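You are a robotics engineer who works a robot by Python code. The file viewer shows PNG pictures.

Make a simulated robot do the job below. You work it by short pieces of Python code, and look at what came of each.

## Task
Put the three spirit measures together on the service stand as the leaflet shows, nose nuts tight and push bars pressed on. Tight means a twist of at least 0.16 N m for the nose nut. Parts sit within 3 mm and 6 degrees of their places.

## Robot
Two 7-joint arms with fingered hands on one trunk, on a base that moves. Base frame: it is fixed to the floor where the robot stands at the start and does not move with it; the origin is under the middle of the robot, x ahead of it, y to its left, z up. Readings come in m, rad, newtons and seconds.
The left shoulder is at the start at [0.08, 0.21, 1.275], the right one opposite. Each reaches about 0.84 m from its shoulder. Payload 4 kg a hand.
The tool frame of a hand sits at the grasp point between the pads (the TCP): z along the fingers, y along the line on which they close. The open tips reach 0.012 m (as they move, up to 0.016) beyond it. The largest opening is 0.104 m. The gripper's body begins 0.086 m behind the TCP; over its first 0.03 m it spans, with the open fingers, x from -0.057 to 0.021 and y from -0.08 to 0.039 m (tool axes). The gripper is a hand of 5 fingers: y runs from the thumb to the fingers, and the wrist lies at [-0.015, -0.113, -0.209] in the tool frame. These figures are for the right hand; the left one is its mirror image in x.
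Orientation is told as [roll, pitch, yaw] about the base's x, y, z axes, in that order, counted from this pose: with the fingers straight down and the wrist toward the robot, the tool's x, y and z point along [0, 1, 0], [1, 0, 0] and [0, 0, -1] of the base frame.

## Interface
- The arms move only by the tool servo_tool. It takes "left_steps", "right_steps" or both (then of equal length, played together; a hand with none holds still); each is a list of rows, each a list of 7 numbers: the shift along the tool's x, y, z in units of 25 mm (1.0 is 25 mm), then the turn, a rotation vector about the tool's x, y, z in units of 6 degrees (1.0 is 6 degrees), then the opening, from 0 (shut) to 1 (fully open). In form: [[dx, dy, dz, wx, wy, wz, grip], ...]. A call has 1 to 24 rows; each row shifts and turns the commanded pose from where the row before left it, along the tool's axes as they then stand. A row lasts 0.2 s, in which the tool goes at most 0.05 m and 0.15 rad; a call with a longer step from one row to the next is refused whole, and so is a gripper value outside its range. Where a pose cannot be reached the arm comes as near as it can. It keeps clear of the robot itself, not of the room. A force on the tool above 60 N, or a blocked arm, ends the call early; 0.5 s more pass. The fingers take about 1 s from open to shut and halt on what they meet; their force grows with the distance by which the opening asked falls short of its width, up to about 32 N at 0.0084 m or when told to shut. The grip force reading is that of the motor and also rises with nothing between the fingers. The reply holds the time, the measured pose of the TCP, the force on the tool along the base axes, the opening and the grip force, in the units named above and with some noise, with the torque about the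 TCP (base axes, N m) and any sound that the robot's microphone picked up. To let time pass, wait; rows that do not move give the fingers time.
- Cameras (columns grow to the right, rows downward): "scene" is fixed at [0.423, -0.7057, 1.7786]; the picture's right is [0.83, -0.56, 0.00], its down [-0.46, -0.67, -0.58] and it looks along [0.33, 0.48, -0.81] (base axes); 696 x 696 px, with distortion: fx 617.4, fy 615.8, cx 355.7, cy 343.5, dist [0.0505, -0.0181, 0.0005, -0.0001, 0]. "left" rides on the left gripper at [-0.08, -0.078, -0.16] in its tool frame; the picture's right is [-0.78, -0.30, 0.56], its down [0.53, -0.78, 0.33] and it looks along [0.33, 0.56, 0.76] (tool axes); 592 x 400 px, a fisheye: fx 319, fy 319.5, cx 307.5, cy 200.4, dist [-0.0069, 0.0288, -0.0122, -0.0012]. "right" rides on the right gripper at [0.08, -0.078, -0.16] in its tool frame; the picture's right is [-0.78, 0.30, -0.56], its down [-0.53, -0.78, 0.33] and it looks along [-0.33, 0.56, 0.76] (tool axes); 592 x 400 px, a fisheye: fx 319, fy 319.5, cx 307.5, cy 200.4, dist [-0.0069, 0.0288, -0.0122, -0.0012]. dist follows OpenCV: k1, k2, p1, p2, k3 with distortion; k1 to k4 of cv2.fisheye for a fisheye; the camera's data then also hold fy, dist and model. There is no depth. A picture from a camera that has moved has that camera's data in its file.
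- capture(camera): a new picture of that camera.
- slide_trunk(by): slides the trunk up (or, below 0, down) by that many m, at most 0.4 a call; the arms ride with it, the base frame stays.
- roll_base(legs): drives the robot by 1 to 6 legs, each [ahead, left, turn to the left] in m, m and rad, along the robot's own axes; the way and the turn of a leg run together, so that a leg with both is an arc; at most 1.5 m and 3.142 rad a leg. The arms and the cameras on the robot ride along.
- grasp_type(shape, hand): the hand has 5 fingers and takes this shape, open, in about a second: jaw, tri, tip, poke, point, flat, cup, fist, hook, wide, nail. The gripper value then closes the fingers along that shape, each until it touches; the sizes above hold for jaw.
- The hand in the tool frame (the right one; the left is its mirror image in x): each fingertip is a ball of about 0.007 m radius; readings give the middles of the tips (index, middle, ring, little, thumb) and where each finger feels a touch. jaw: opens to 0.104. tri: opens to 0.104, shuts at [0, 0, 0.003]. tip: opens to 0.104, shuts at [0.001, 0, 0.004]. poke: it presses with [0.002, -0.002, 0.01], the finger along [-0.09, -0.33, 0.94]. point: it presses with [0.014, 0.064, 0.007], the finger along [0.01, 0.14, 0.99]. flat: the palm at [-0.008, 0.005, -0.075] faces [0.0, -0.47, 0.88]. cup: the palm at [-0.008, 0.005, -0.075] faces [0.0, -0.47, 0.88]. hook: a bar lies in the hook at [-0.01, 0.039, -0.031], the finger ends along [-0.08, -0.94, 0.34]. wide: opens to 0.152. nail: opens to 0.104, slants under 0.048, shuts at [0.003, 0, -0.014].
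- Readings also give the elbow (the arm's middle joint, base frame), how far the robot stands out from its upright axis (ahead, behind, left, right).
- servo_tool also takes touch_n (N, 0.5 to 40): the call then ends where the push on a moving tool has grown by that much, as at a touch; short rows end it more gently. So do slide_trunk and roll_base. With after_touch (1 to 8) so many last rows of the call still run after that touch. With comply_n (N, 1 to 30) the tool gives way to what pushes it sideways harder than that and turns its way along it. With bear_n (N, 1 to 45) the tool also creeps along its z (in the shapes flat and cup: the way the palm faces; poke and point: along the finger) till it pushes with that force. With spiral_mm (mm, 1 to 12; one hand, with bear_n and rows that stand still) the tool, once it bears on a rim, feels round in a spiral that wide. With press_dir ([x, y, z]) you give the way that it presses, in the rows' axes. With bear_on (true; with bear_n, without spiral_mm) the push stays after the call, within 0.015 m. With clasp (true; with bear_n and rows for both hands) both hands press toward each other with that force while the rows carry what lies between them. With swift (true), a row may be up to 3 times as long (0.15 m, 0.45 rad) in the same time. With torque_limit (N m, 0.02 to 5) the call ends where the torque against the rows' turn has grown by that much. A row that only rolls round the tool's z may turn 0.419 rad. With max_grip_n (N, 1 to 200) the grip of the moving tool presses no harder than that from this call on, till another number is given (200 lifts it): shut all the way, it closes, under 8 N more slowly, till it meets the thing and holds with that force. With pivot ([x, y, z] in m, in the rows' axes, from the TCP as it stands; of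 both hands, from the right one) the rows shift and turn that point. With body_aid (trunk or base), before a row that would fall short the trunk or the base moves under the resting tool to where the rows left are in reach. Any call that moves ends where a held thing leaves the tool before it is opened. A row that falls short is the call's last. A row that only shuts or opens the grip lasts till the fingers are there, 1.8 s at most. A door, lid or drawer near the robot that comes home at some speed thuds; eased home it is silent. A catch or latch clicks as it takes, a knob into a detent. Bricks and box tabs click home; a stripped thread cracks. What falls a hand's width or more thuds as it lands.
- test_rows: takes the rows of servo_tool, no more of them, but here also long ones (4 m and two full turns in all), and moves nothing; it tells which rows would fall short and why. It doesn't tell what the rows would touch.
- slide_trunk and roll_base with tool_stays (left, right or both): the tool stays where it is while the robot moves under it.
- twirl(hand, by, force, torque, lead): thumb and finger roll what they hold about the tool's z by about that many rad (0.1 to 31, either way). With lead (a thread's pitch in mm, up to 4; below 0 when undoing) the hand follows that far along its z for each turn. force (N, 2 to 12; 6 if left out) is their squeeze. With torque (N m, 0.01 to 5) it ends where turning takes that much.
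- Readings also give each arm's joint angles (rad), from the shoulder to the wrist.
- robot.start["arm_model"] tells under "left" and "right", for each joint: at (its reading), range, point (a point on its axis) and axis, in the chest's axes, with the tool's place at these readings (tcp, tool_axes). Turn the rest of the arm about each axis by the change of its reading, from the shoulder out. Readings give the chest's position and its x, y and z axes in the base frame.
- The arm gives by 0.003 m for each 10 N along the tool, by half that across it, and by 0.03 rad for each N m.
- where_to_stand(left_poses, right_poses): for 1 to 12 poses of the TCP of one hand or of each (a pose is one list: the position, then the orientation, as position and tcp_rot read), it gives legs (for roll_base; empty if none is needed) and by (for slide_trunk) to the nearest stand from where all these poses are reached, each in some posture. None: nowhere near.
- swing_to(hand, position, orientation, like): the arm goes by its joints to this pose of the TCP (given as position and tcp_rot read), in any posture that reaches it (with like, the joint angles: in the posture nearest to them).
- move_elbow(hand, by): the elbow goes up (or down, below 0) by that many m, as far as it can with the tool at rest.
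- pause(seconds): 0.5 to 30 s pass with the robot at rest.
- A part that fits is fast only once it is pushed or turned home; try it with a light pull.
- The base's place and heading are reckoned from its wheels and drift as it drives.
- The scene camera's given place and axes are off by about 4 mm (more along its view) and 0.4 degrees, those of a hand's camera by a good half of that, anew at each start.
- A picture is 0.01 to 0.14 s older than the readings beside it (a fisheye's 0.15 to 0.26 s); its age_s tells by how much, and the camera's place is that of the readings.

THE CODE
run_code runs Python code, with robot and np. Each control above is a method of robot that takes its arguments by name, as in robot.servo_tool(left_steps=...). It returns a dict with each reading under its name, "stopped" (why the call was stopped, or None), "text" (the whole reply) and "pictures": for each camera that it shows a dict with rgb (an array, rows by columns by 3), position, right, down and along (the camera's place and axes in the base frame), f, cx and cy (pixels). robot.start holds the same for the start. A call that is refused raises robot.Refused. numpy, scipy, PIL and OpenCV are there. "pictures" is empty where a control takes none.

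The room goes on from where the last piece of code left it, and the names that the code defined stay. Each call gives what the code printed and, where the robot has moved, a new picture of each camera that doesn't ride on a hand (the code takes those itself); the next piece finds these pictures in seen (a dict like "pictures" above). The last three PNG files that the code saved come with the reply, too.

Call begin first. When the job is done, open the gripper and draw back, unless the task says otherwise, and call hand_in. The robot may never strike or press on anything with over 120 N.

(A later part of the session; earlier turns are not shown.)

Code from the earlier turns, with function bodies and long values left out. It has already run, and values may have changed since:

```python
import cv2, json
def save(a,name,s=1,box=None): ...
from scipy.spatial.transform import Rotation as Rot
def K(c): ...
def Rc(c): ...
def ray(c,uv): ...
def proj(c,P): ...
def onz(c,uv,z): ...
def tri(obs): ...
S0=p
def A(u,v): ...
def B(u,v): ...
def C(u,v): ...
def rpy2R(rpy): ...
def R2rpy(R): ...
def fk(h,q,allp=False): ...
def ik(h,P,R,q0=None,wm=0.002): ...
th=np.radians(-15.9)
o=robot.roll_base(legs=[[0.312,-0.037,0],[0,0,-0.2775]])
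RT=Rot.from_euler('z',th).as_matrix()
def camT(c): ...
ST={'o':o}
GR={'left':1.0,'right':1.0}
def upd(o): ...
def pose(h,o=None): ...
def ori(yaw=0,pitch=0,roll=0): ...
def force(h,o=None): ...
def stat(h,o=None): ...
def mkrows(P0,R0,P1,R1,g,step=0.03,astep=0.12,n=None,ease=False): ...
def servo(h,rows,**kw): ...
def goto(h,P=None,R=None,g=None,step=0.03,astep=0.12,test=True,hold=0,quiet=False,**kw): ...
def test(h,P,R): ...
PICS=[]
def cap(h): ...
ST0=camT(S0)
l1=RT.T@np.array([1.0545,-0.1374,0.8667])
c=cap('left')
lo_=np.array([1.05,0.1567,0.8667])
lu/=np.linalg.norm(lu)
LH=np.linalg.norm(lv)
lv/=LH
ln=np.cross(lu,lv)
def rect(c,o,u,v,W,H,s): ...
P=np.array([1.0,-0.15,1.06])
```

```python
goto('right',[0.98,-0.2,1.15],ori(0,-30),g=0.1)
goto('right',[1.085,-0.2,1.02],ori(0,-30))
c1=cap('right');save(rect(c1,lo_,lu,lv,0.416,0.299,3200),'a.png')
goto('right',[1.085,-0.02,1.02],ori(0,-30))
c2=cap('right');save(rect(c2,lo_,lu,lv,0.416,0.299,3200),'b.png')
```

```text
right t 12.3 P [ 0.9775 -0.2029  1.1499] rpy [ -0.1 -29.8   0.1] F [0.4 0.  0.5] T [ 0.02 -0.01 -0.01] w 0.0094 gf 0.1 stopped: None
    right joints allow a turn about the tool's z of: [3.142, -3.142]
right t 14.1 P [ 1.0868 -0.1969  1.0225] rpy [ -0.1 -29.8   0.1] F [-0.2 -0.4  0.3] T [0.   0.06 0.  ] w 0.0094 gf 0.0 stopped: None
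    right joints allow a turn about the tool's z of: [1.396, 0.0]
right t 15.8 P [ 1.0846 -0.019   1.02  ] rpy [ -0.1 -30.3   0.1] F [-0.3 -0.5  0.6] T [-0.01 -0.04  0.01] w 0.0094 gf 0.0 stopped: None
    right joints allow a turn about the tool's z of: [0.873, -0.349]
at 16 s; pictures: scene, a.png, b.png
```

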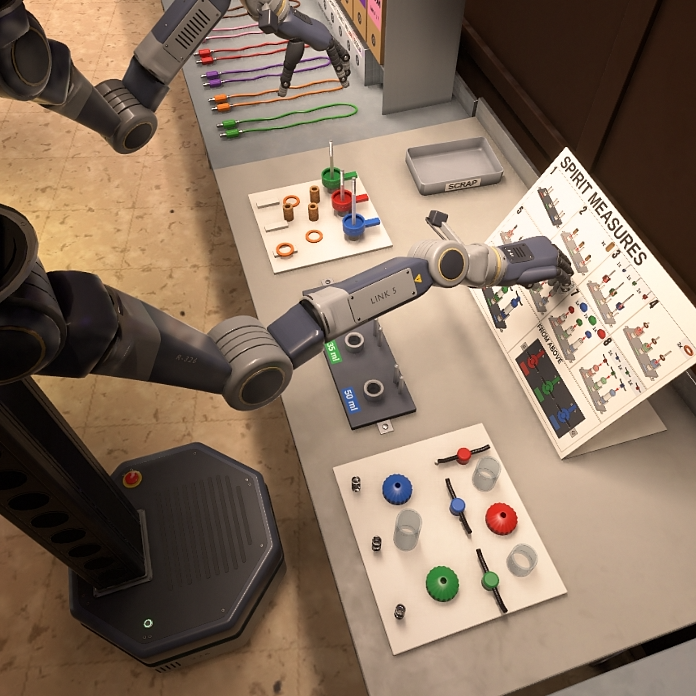

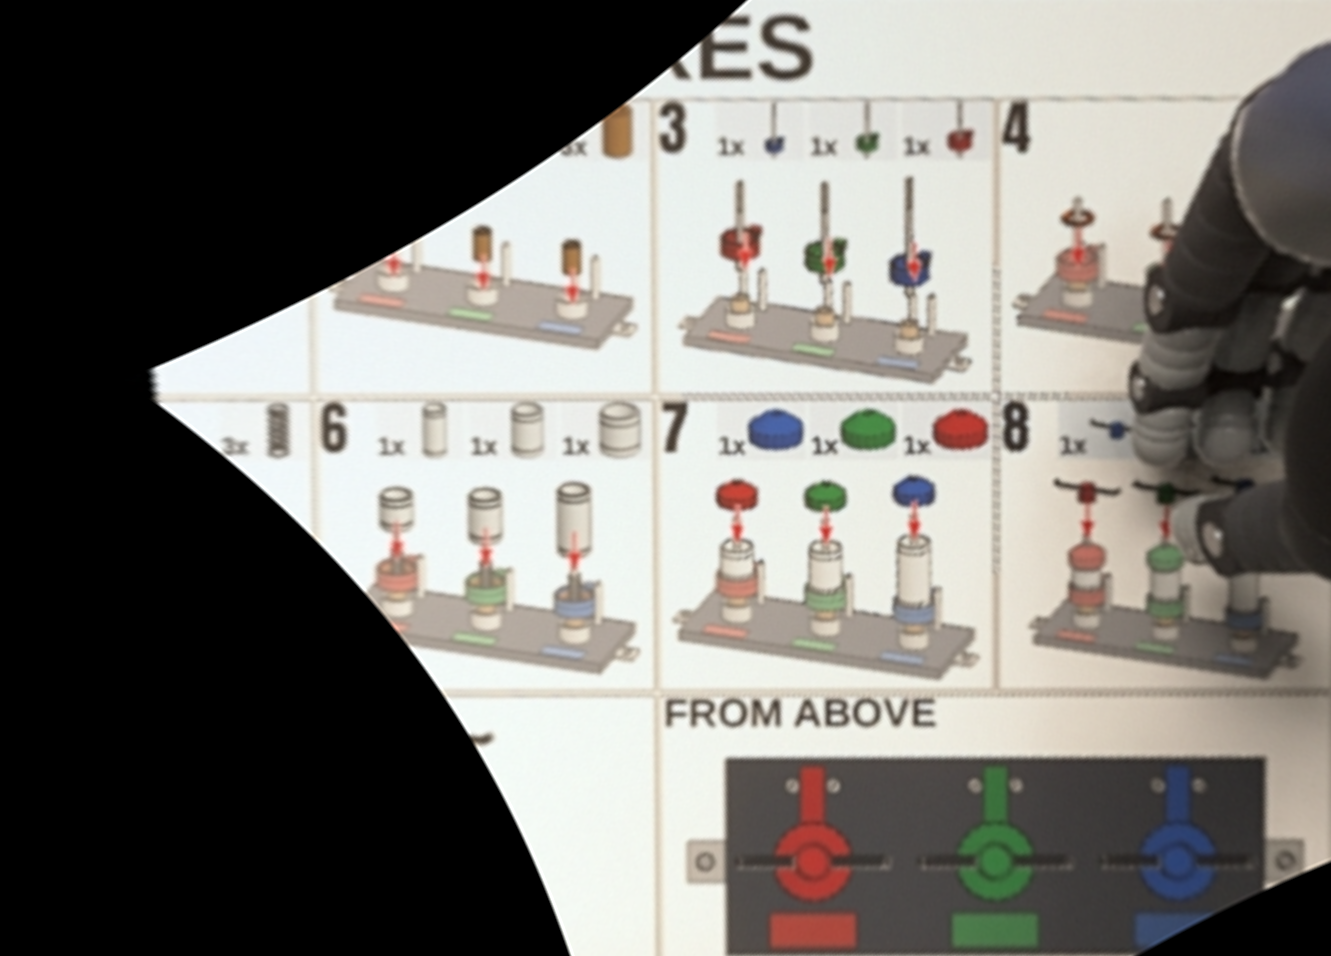

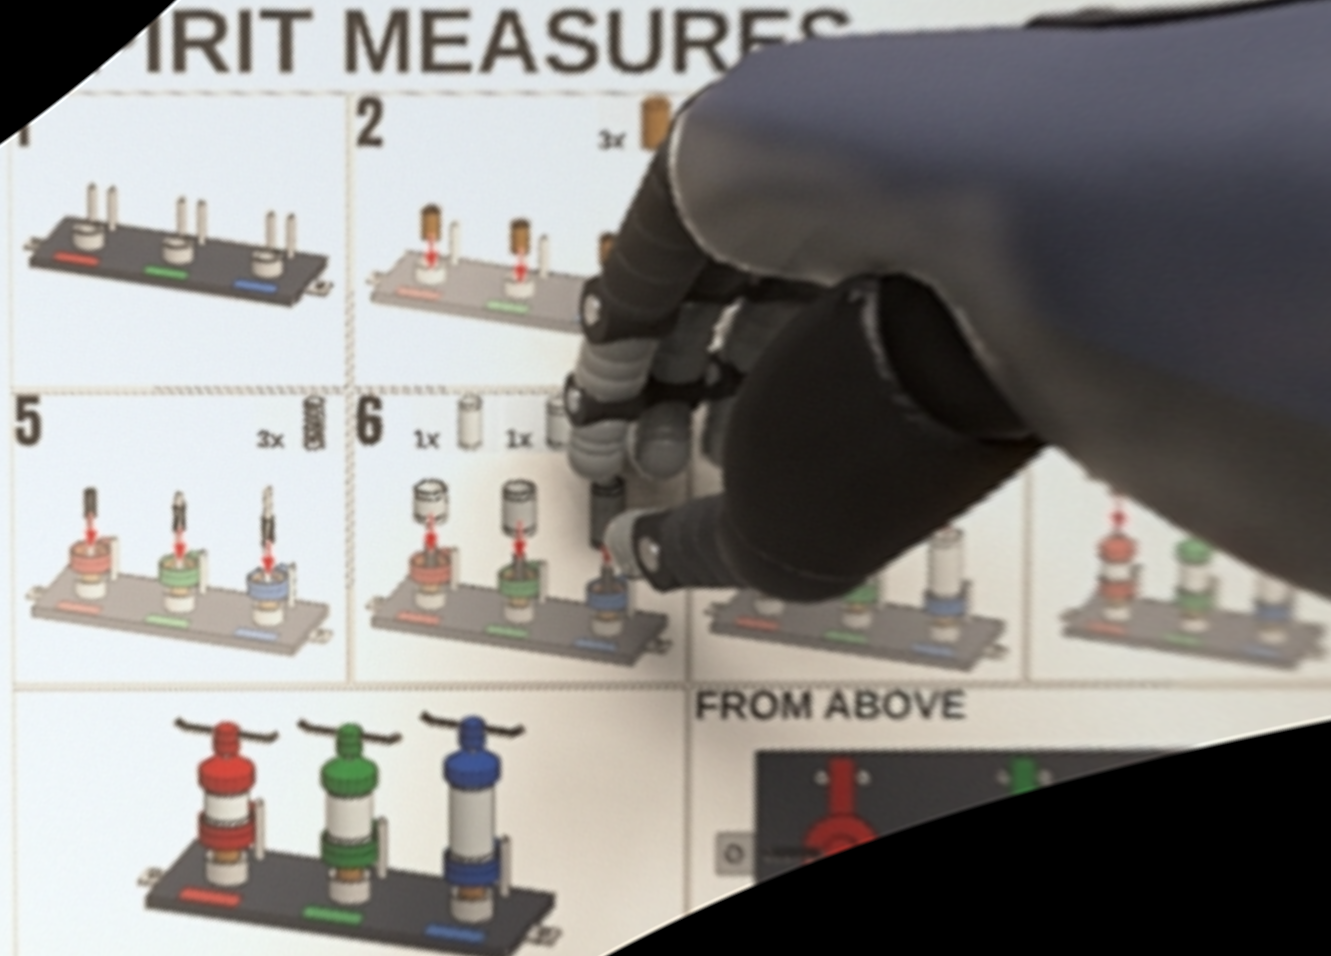

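```python
goto('right',[1.075,-0.32,1.02],ori(0,-30))
c3=cap('right')
def lrect(c,x0,y0,x1,y1,s=8000): # in px of the 3200 scale picture
    return rect(c,lo_+lu*x0/3200+lv*(0.299-y1/3200),lu,lv,(x1-x0)/3200,(y1-y0)/3200,s)
save(lrect(c3,950,80,1380,700,6500),'a.png')
save(lrect(c1,320,80,1000,700,6000),'b.png')
save(lrect(c2,0,380,690,990,6000),'c.png')
goto('right',[0.85,-0.36,1.12],ori(0,0),g=1)
```

```text
right t 19.2 P [ 1.0726 -0.3173  1.016 ] rpy [  0.1 -29.7  -0.4] F [0.  0.  0.3] T [ 0.01 -0.03 -0.04] w 0.0094 gf 0.0 stopped: None
    right joints allow a turn about the tool's z of: [0.0, 0.0]
right t 21.5 P [ 0.8507 -0.3644  1.1206] rpy [-0.1 -0.5 -0.1] F [ 0.3  0.6 -0.1] T [ 0.02  0.02 -0.03] w 0.1025 gf 0.0 stopped: None
    right joints allow a turn about the tool's z of: [1.571, -1.92]
at 21 s; pictures: scene, a.png, b.png, c.png
```

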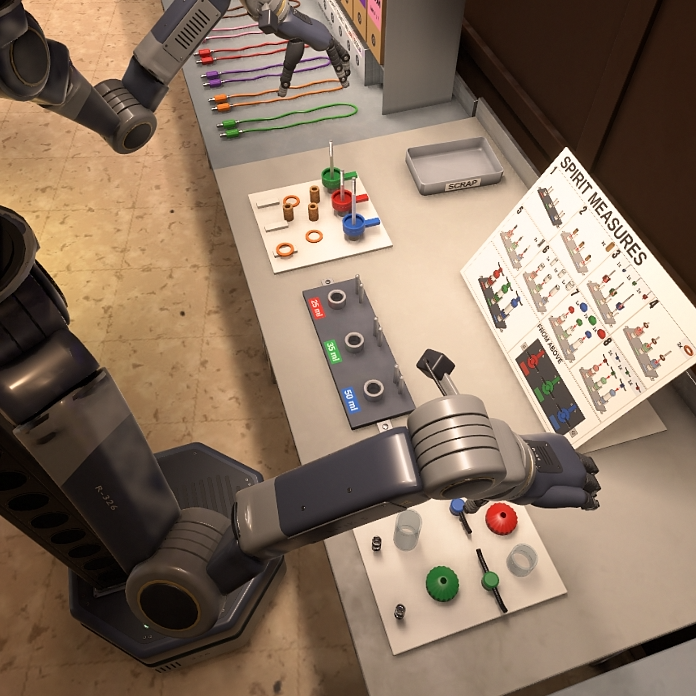

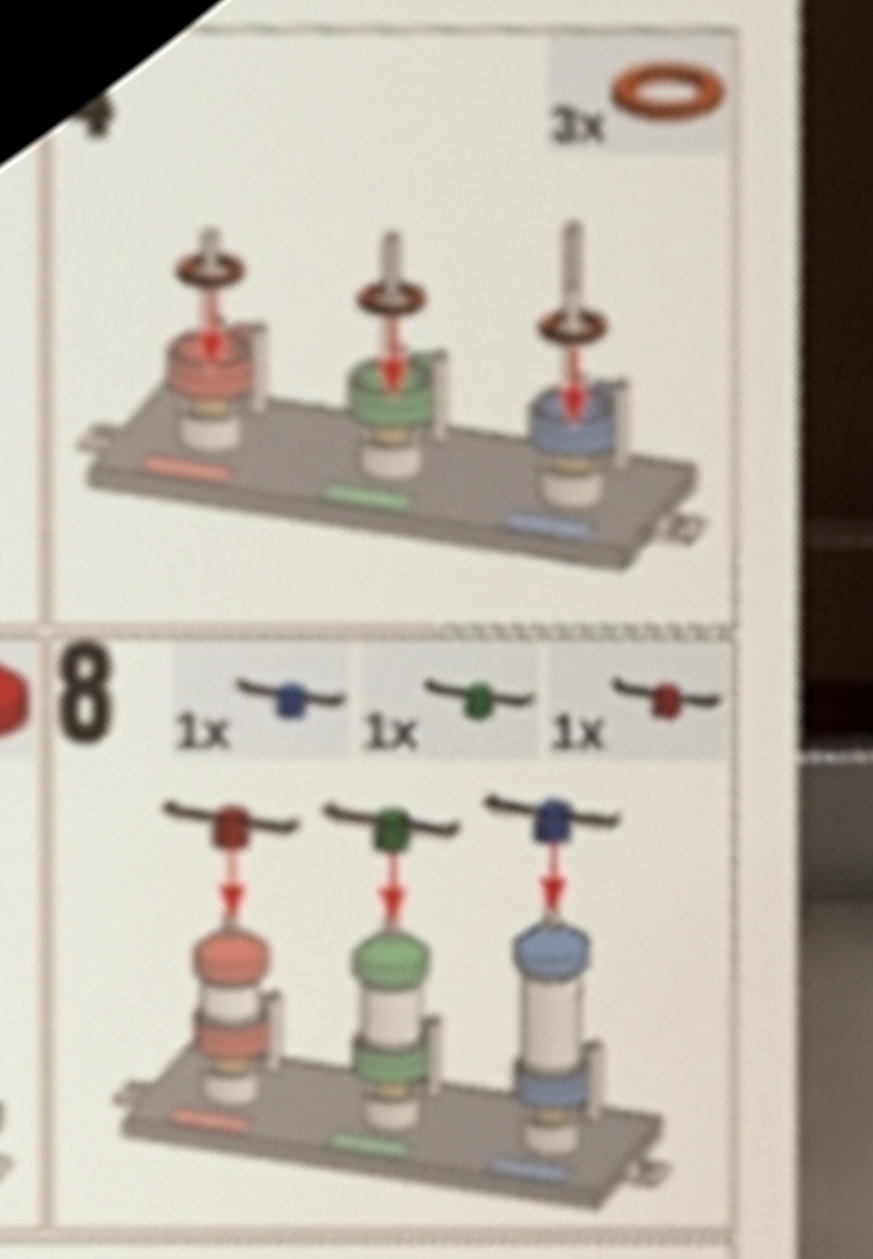

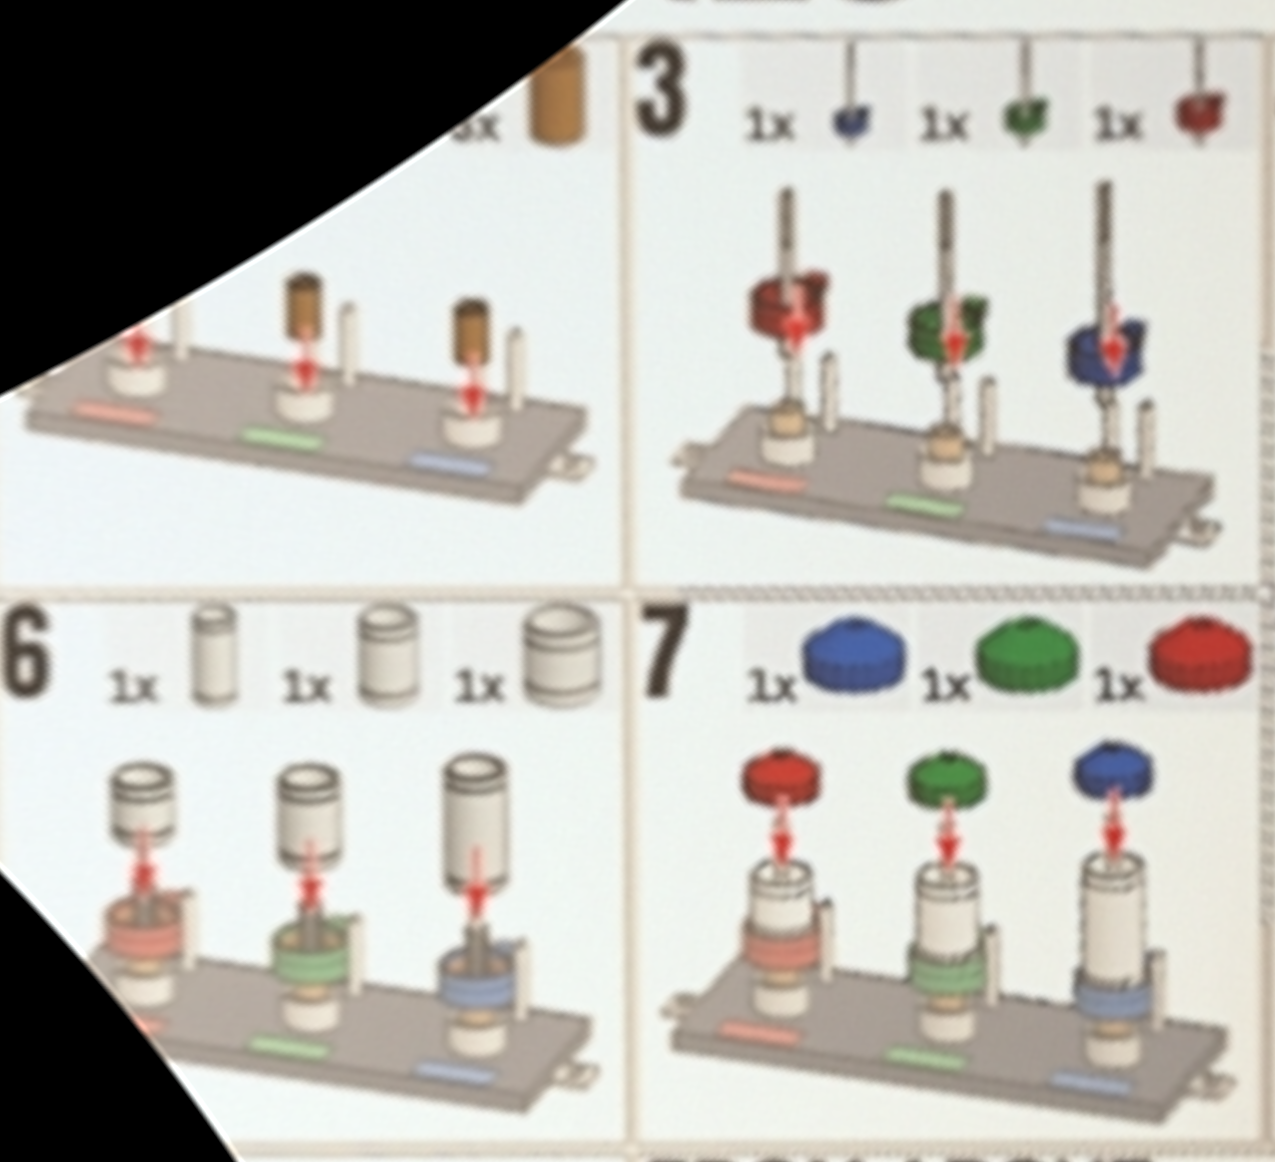

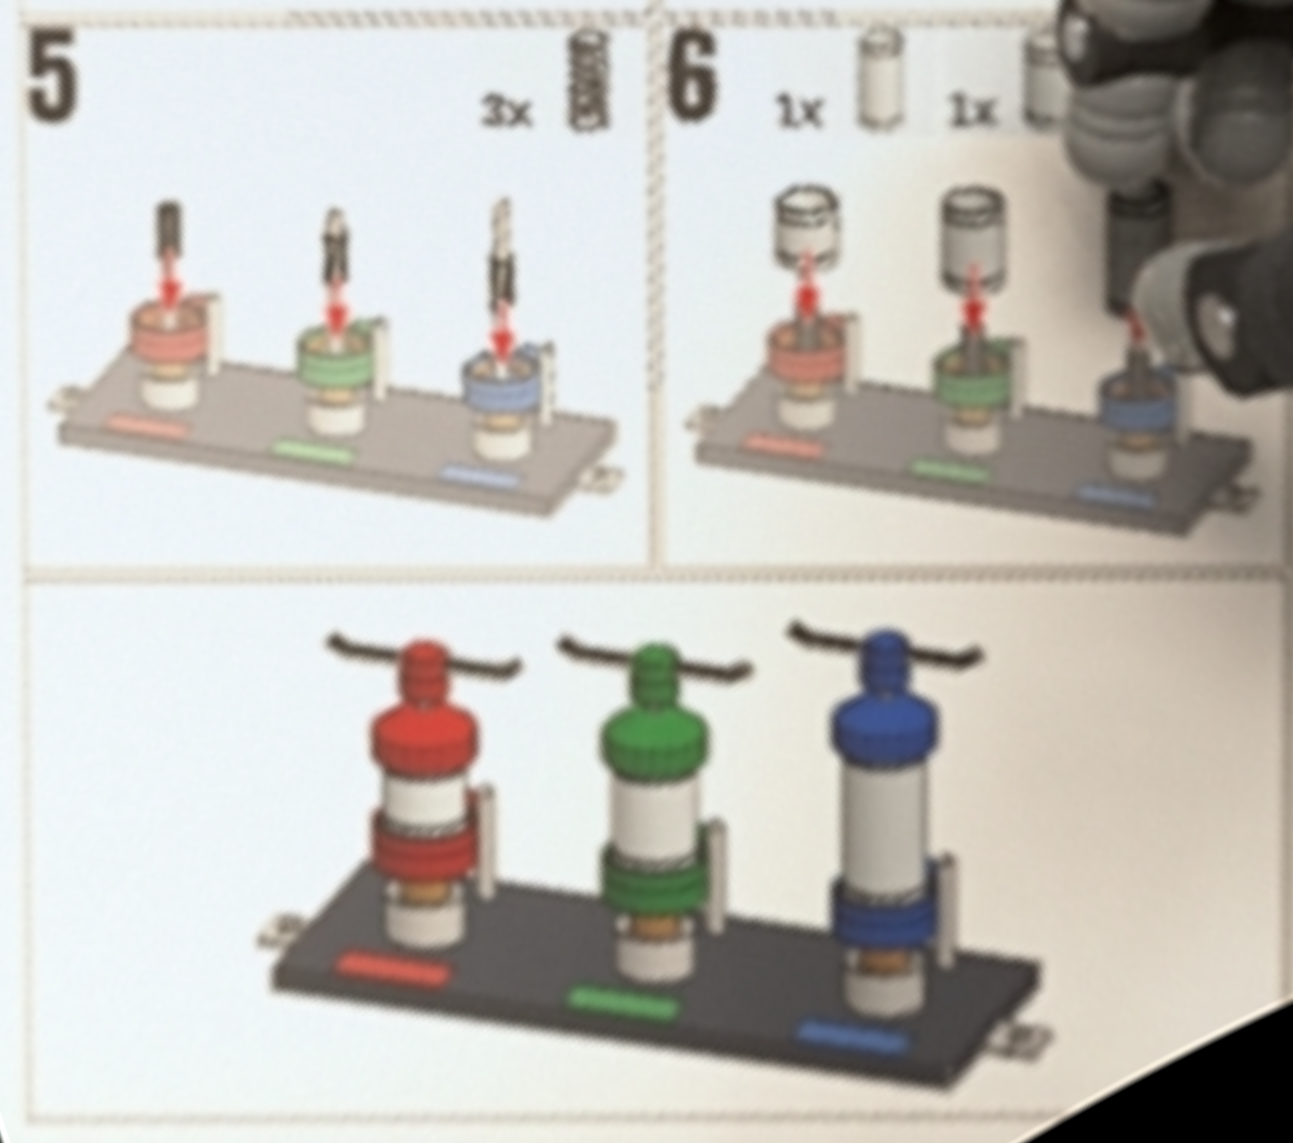

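```python
def grip(h,g,n=1,**kw):
    return servo(h,[[0,0,0,0,0,0,g]]*n,**kw)
ims=[]
for sh in('tri','tip','nail'):
    upd(robot.grasp_type(shape=sh,hand='left'));GR['left']=1
    row=[]
    for g in(1,0.45,0.2,0.0):
        o=grip('left',g,2);print(sh,g,o['left_grip_width'],o['left_gripper_force'],o['left_fingertips'])
        if g in(0.45,0.2,0.0): row.append(cap('left')['rgb'][100:400,120:420])
    ims.append(np.hstack(row))
save(np.vstack(ims),'a.png',1.4)
upd(robot.grasp_type(shape='tri',hand='left'));GR['left']=1
```

```text
tri 1 0.1021 0.1 [[-0.0076, 0.0573, 0.003], [0.0087, 0.0589, 0.0042], [0.0256, -0.0079, -0.055], [0.0359, -0.0087, -0.0599], [0.0002, -0.0601, 0.0015]]
tri 0.45 0.0466 0.1 [[-0.0089, 0.0299, 0.0042], [0.009, 0.0302, 0.0037], [0.0248, -0.0067, -0.056], [0.0366, -0.0087, -0.0627], [0.0005, -0.0313, 0.0027]]
tri 0.2 0.0182 0.0 [[-0.0087, 0.0166, 0.0044], [0.0094, 0.0168, 0.0036], [0.0253, -0.0072, -0.0547], [0.0366, -0.0087, -0.0627], [0.0001, -0.0171, 0.003]]
tri 0.0 0.0 31.8 [[-0.0087, 0.0005, 0.0032], [0.0095, 0.0012, 0.002], [0.0247, -0.0076, -0.0597], [0.0361, -0.0066, -0.0657], [-0.001, 0.0032, -0.0014]]
tip 1 0.0972 0.0 [[0.0009, 0.0583, 0.0019], [0.0083, -0.0036, -0.0469], [0.0254, -0.0073, -0.0549], [0.0371, -0.0086, -0.0617], [0.0008, -0.0593, 0.0008]]
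tip 0.45 0.0466 0.0 [[-0.0007, 0.0313, 0.0037], [0.0083, -0.0036, -0.0469], [0.0254, -0.0073, -0.0549], [0.0363, -0.0078, -0.0604], [0.0002, -0.0306, 0.0032]]
tip 0.2 0.0221 0.0 [[0.0001, 0.0177, 0.0036], [0.0083, -0.0036, -0.0469], [0.0254, -0.0073, -0.0549], [0.0361, -0.0079, -0.0618], [-0.0001, -0.0182, 0.0029]]
tip 0.0 0.0002 32.2 [[-0.002, 0.0026, 0.0036], [0.0082, -0.0043, -0.0501], [0.0245, -0.0074, -0.0578], [0.0361, -0.0079, -0.0641], [0.0023, -0.0052, 0.0021]]
nail 1 0.0983 0.0 [[-0.0002, 0.0581, 0.0019], [0.0092, -0.0043, -0.0481], [0.0251, -0.007, -0.0566], [0.0361, -0.0086, -0.0621], [0.0, -0.0593, 0.0021]]
nail 0.45 0.0444 0.1 [[-0.0003, 0.0317, -0.014], [0.0092, -0.0043, -0.0481], [0.0251, -0.007, -0.0566], [0.0361, -0.0086, -0.0621], [-0.0006, -0.0312, -0.0141]]
nail 0.2 0.0206 0.2 [[-0.0032, 0.0168, -0.0135], [0.0092, -0.0043, -0.0481], [0.0251, -0.0068, -0.0558], [0.0373, -0.0079, -0.0618], [-0.0021, -0.0176, -0.015]]
nail 0.0 0.0 31.6 [[-0.004, 0.0026, -0.0135], [0.0089, -0.0042, -0.0495], [0.0247, -0.007, -0.0563], [0.0365, -0.0075, -0.0631], [-0.0032, -0.0078, -0.0144]]
at 42 s; pictures: scene, a.png
```

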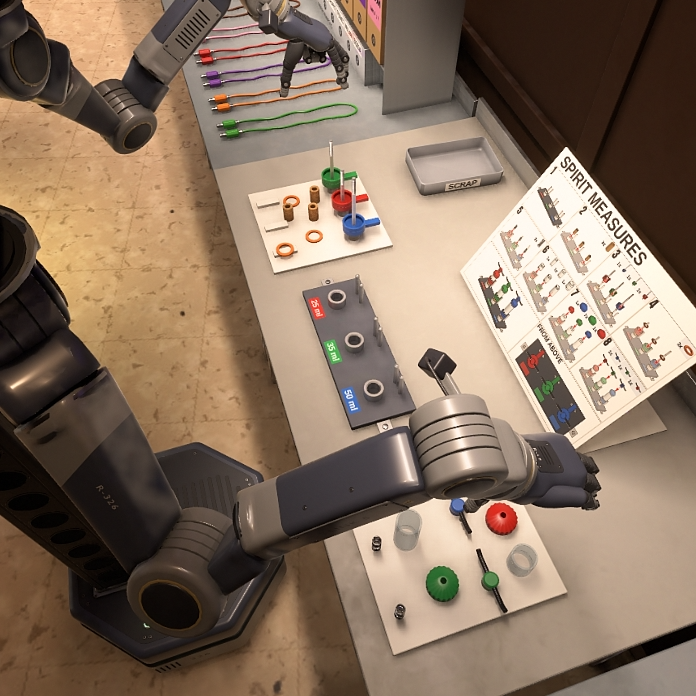

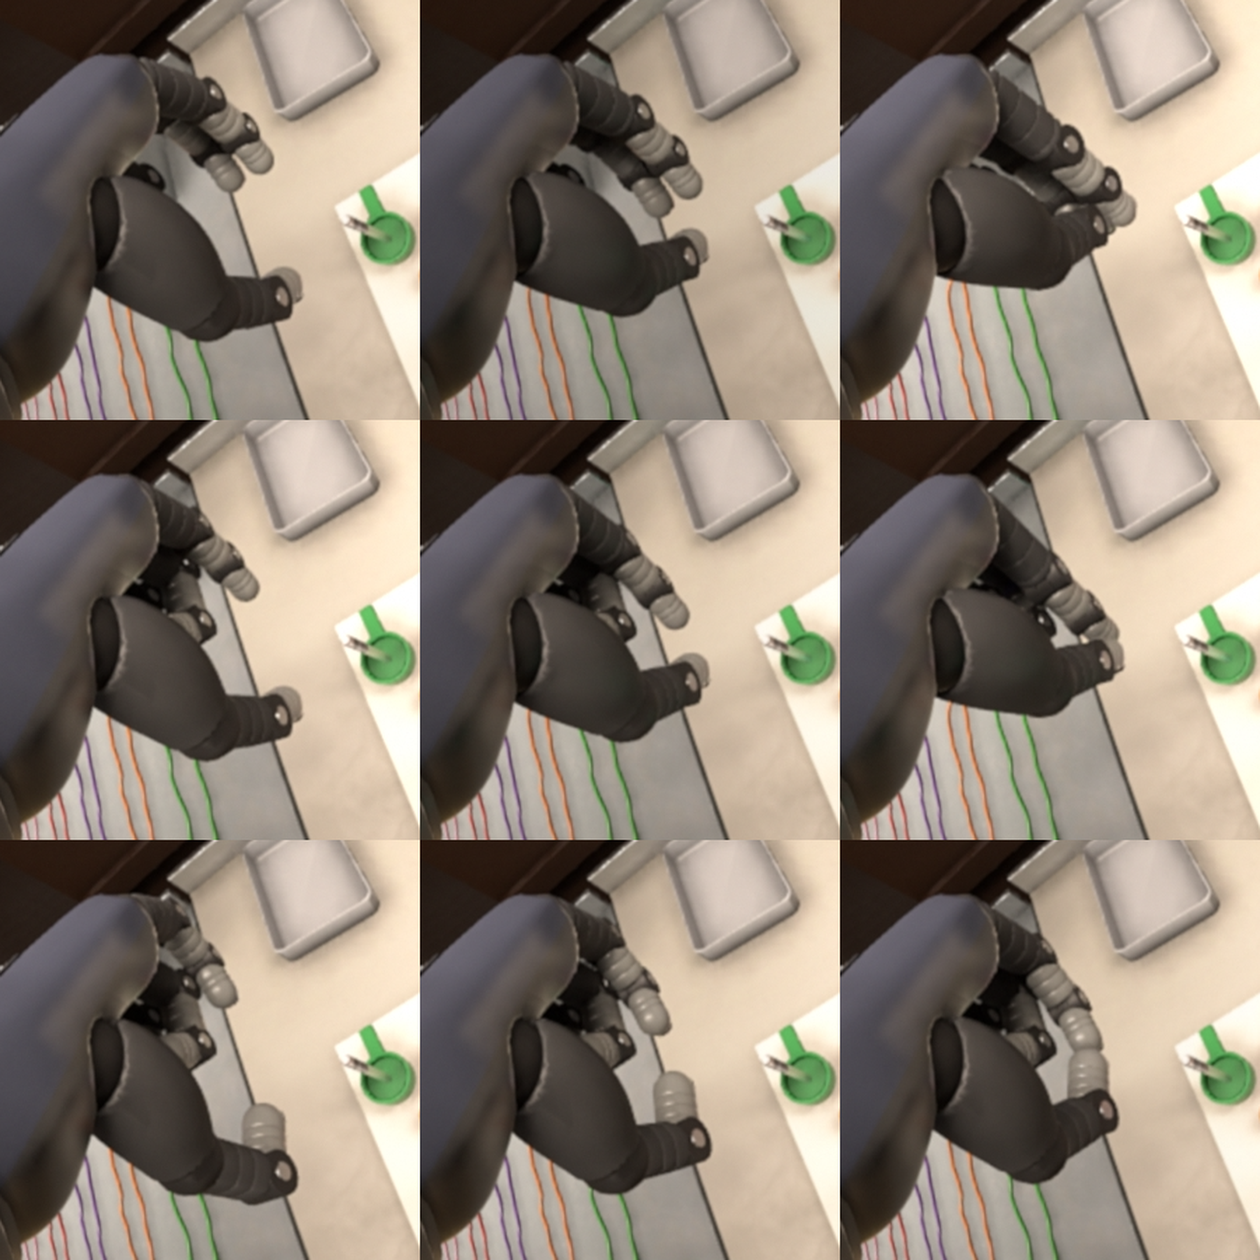

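```python
def settle_cap(h):
    upd(robot.pause(seconds=0.5));return cap(h)
def montage(ims,n,name,s=1):
    ims=list(ims)
    while len(ims)%n: ims.append(np.zeros_like(ims[0]))
    save(np.vstack([np.hstack(ims[i:i+n]) for i in range(0,len(ims),n)]),name,s)
CL=[]
GR['left']=0.2
goto('left',[0.82,0.2,1.10],ori(),quiet=True)
for P,a in [([0.82,0.16,1.0],(0,0,0)),([0.80,0.06,1.0],(0,0,0)),([0.87,0.10,1.0],(-45,0,0)),([0.87,0.03,1.0],(-85,0,0)),([0.84,0.10,1.02],(-40,-25,0)),([0.78,0.12,1.0],(0,0,-25)),([0.76,0.10,1.0],(35,0,0)),([0.76,0.16,1.08],(20,15,10))]:
    goto('left',P,ori(*a),quiet=True);c=settle_cap('left');CL.append(c);print(c['pose'][0],np.degrees(R2rpy(c['pose'][1])).round(1))
montage([c['rgb'] for c in CL],3,'a.png')
```

```text
[0.8205 0.1606 0.9987] [-0.2  0.   0.2]
[0.7999 0.0592 0.9999] [ 0.3 -0.1 -0.2]
[0.8688 0.1008 1.0009] [  0.2  -0.1 -45.1]
[0.8695 0.0286 0.9997] [ -0.3   0.1 -84.7]
[0.841  0.1004 1.0202] [ -0.1 -25.  -40.2]
[0.7799 0.1218 0.9992] [-25.    0.   -0.2]
[0.7613 0.1002 1.0015] [-0.1 -0.1 35.3]
[0.7603 0.1579 1.0803] [10.  15.1 19.9]
at 63 s; pictures: scene, a.png
```

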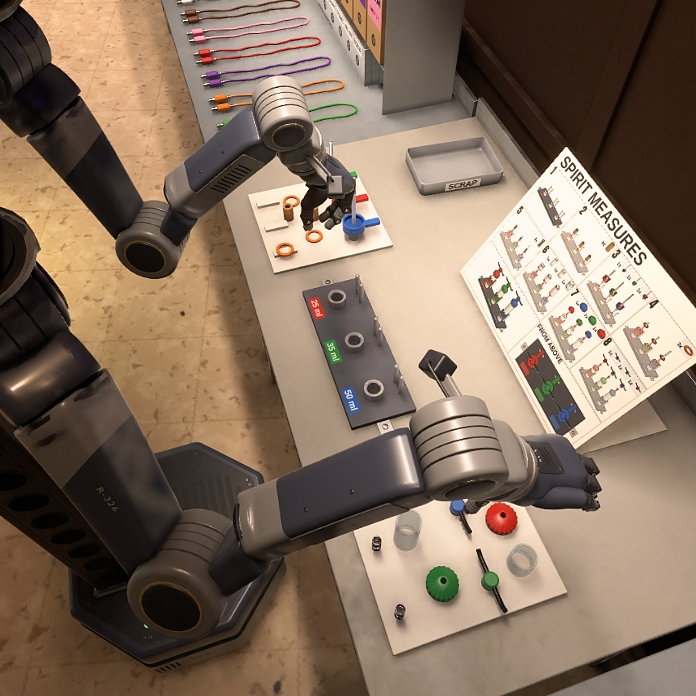

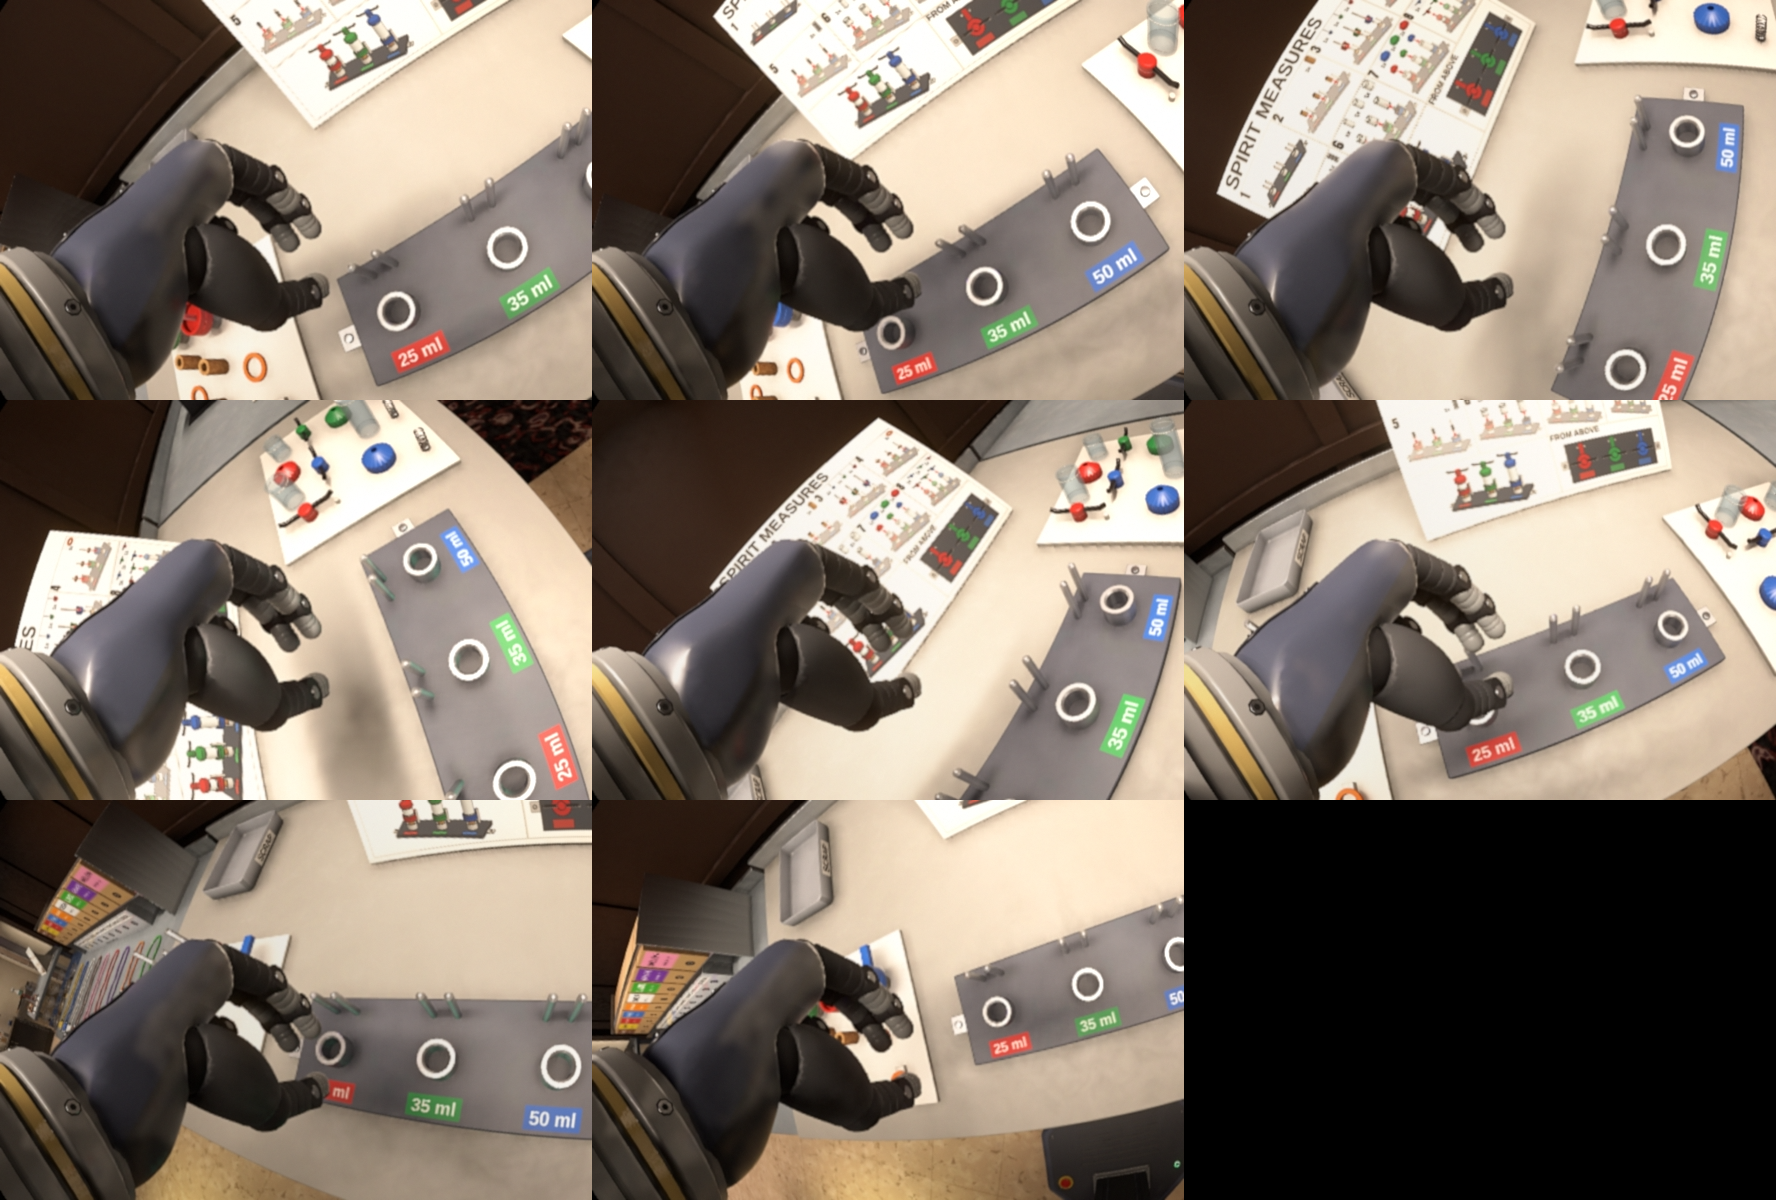

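```python
TL=[]
goto('left',[0.78,0.25,1.10],ori(),quiet=True)
for P,a in [([0.78,0.36,1.07],(0,0,0)),([0.80,0.46,1.07],(0,0,0)),([0.90,0.46,1.07],(0,0,0)),([0.92,0.42,1.07],(-50,0,0)),([0.76,0.46,1.02],(0,-25,0)),([0.74,0.40,0.97],(0,0,0)),([0.74,0.42,0.97],(0,-35,0)),([0.76,0.46,1.06],(40,0,0))]:
    goto('left',P,ori(*a),quiet=True);c=settle_cap('left');TL.append(c);print(c['pose'][0],np.degrees(R2rpy(c['pose'][1])).round(1))
montage([c['rgb'] for c in TL],3,'a.png')
```

```text
[0.7795 0.3608 1.0698] [0. 0. 0.]
[0.8016 0.4613 1.0687] [0. 0. 0.]
[0.9003 0.4573 1.0695] [-0.2  0.1  0.1]
[0.9188 0.4209 1.073 ] [  0.2  -0.2 -49.9]
[0.7572 0.4609 1.0176] [  0.2 -24.8  -0.4]
[0.7411 0.4005 0.9728] [-0.1  0.1 -0.1]
[0.7401 0.4189 0.969 ] [ -0.4 -35.1   0.7]
[0.7608 0.46   1.06  ] [ 0.2  0.1 39.7]
at 83 s; pictures: scene, a.png
```

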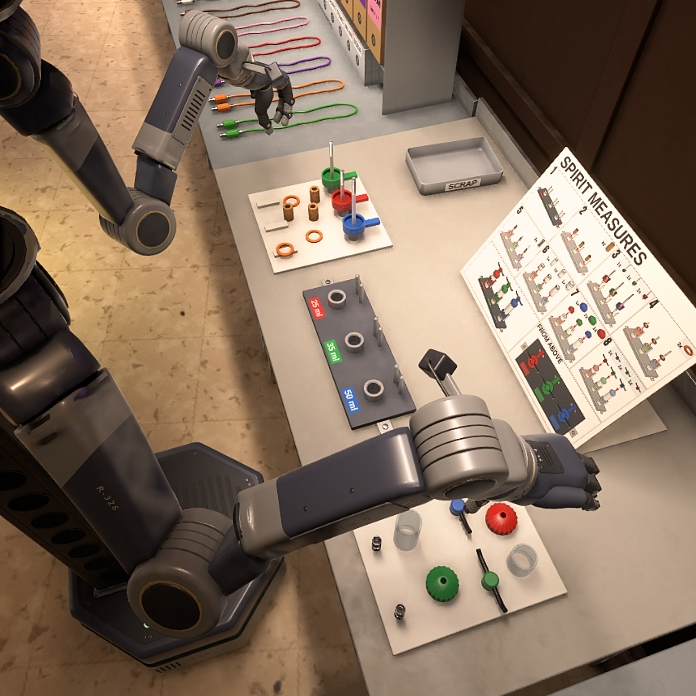

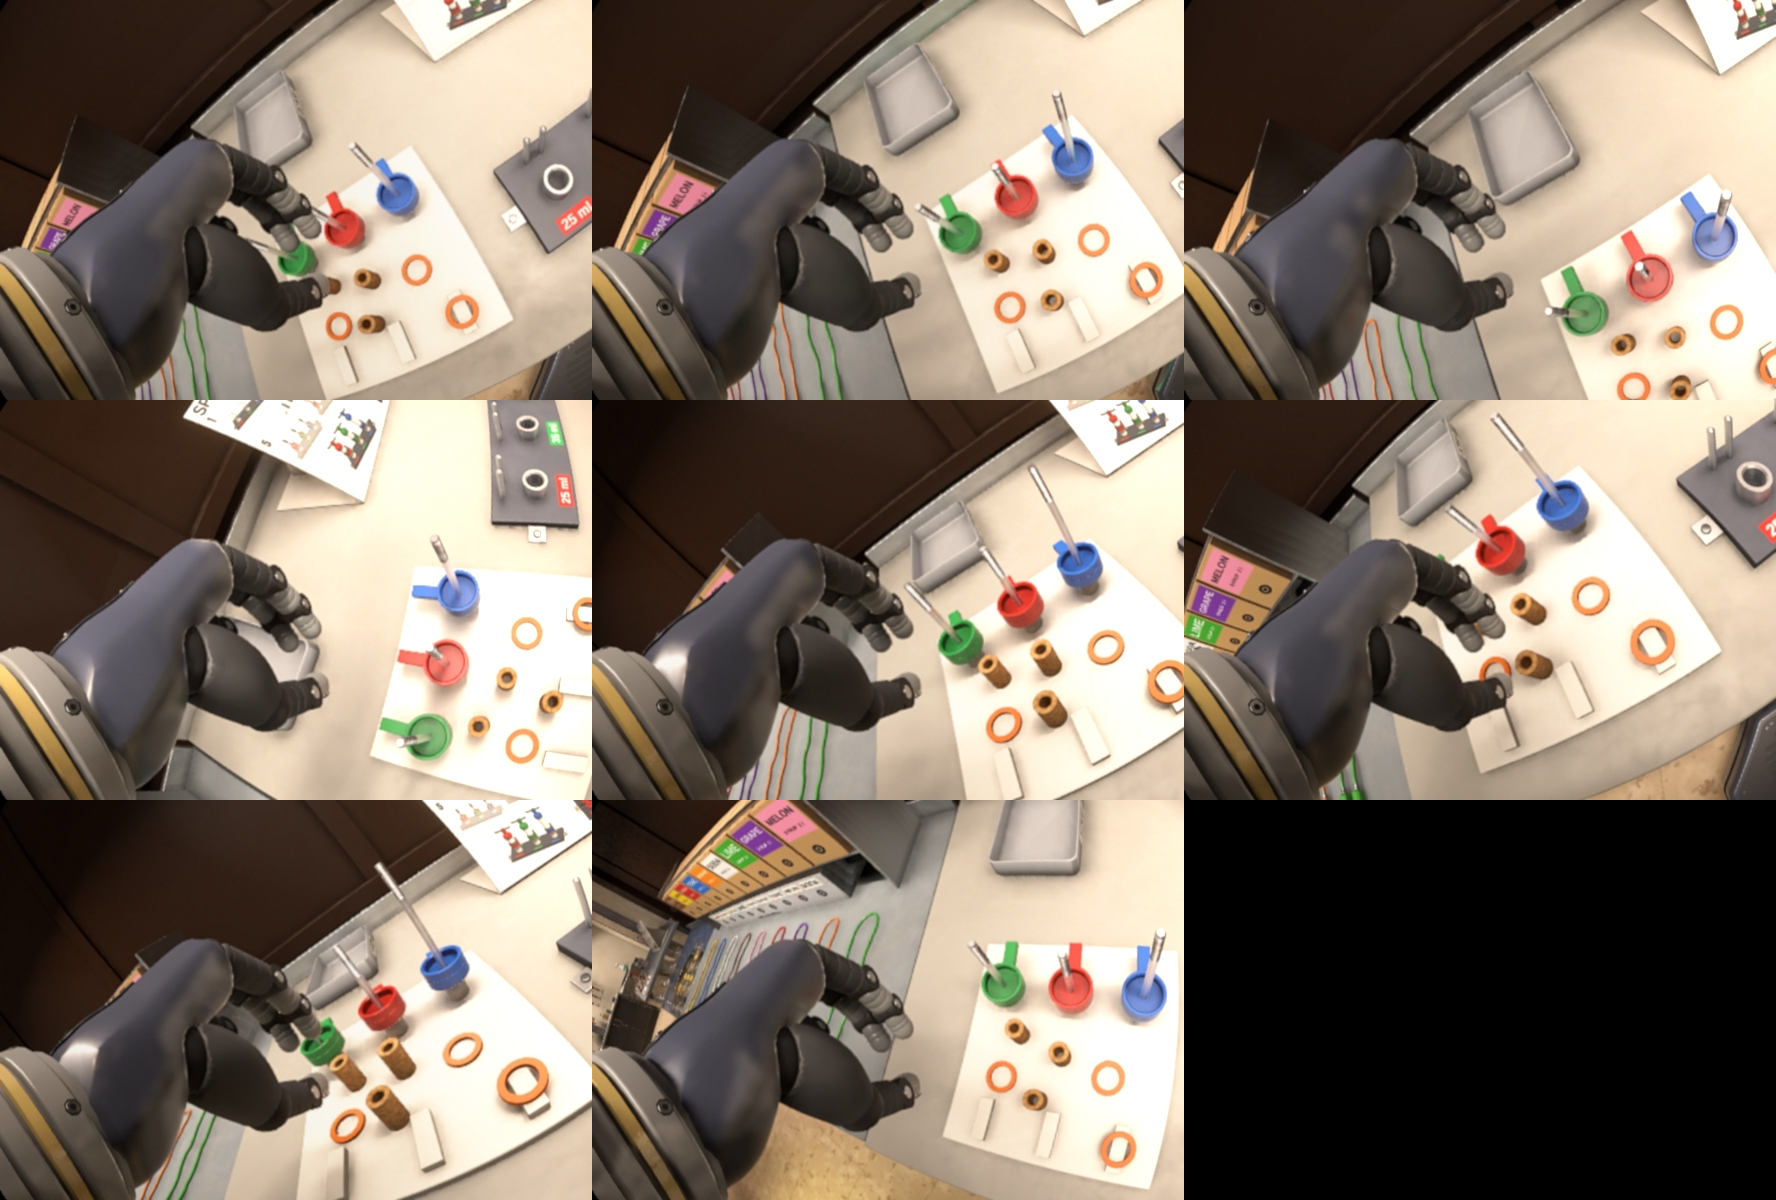

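```python
upd(robot.grasp_type(shape='tri',hand='right'));GR['right']=0.2
TR=[];CR=[]
for P,a in [([0.88,-0.42,1.02],(0,0,0)),([0.77,-0.42,1.02],(0,0,0)),([0.77,-0.30,1.02],(0,0,0)),([0.87,-0.30,1.02],(0,0,0)),([0.88,-0.34,1.02],(50,0,0)),([0.76,-0.40,1.02],(0,-30,0)),([0.76,-0.36,1.02],(-35,0,0)),([0.84,-0.24,1.02],(20,0,-20))]:
    goto('right',P,ori(*a),quiet=True);c=settle_cap('right');TR.append(c);print(c['pose'][0],np.degrees(R2rpy(c['pose'][1])).round(1))
montage([c['rgb'] for c in TR],3,'a.png')
for P,a in [([0.82,0.16,1.0],(0,0,0)),([0.80,0.06,1.0],(0,0,0)),([0.87,0.10,1.0],(-45,0,0)),([0.87,0.03,1.0],(-85,0,0)),([0.84,0.10,1.02],(-40,-25,0)),([0.78,0.12,1.0],(0,0,-25)),([0.76,0.10,1.0],(35,0,0)),([0.76,0.16,1.08],(20,15,10))]:
    goto('right',[P[0],0.1-P[1],P[2]],ori(-a[0],a[1],-a[2]),quiet=True);c=settle_cap('right');CR.append(c);print(c['pose'][0],np.degrees(R2rpy(c['pose'][1])).round(1))
montage([c['rgb'] for c in CR],3,'b.png')
goto('right',[0.74,-0.33,1.12],ori(),quiet=True)
```

```text
[ 0.8809 -0.42    1.0195] [ 0.3  0.  -0. ]
[ 0.7696 -0.4189  1.0191] [-0.2  0.1  0.1]
[ 0.7678 -0.2991  1.0214] [-0.1  0.2  0.2]
[ 0.874  -0.3011  1.0191] [ 0.2 -0.2 -0.3]
[ 0.8784 -0.3419  1.021 ] [-0.1 -0.2 49.9]
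[ 0.7596 -0.3987  1.0193] [ -0.4 -29.7   0.4]
[ 0.7588 -0.3621  1.0191] [  0.3   0.2 -35. ]
[ 0.8418 -0.2393  1.021 ] [-20.3  -0.1  19.9]
[ 0.8207 -0.0611  1.0002] [0.1 0.1 0.1]
[0.7998 0.042  0.999 ] [0.1 0.1 0.2]
[ 0.8692 -0.0006  1.0019] [-0.1  0.1 44.7]
[0.8694 0.0688 1.0008] [ 0.   0.  84.9]
[ 0.8393 -0.0005  1.0181] [ -0.1 -25.1  40.4]
[ 0.7805 -0.0191  1.0015] [24.9  0.1 -0.2]
[ 0.7592 -0.0001  0.9968] [  0.1   0.2 -35.2]
[ 0.76   -0.0587  1.0803] [ -9.9  14.8 -19.9]
at 124 s; pictures: scene, a.png, b.png
```

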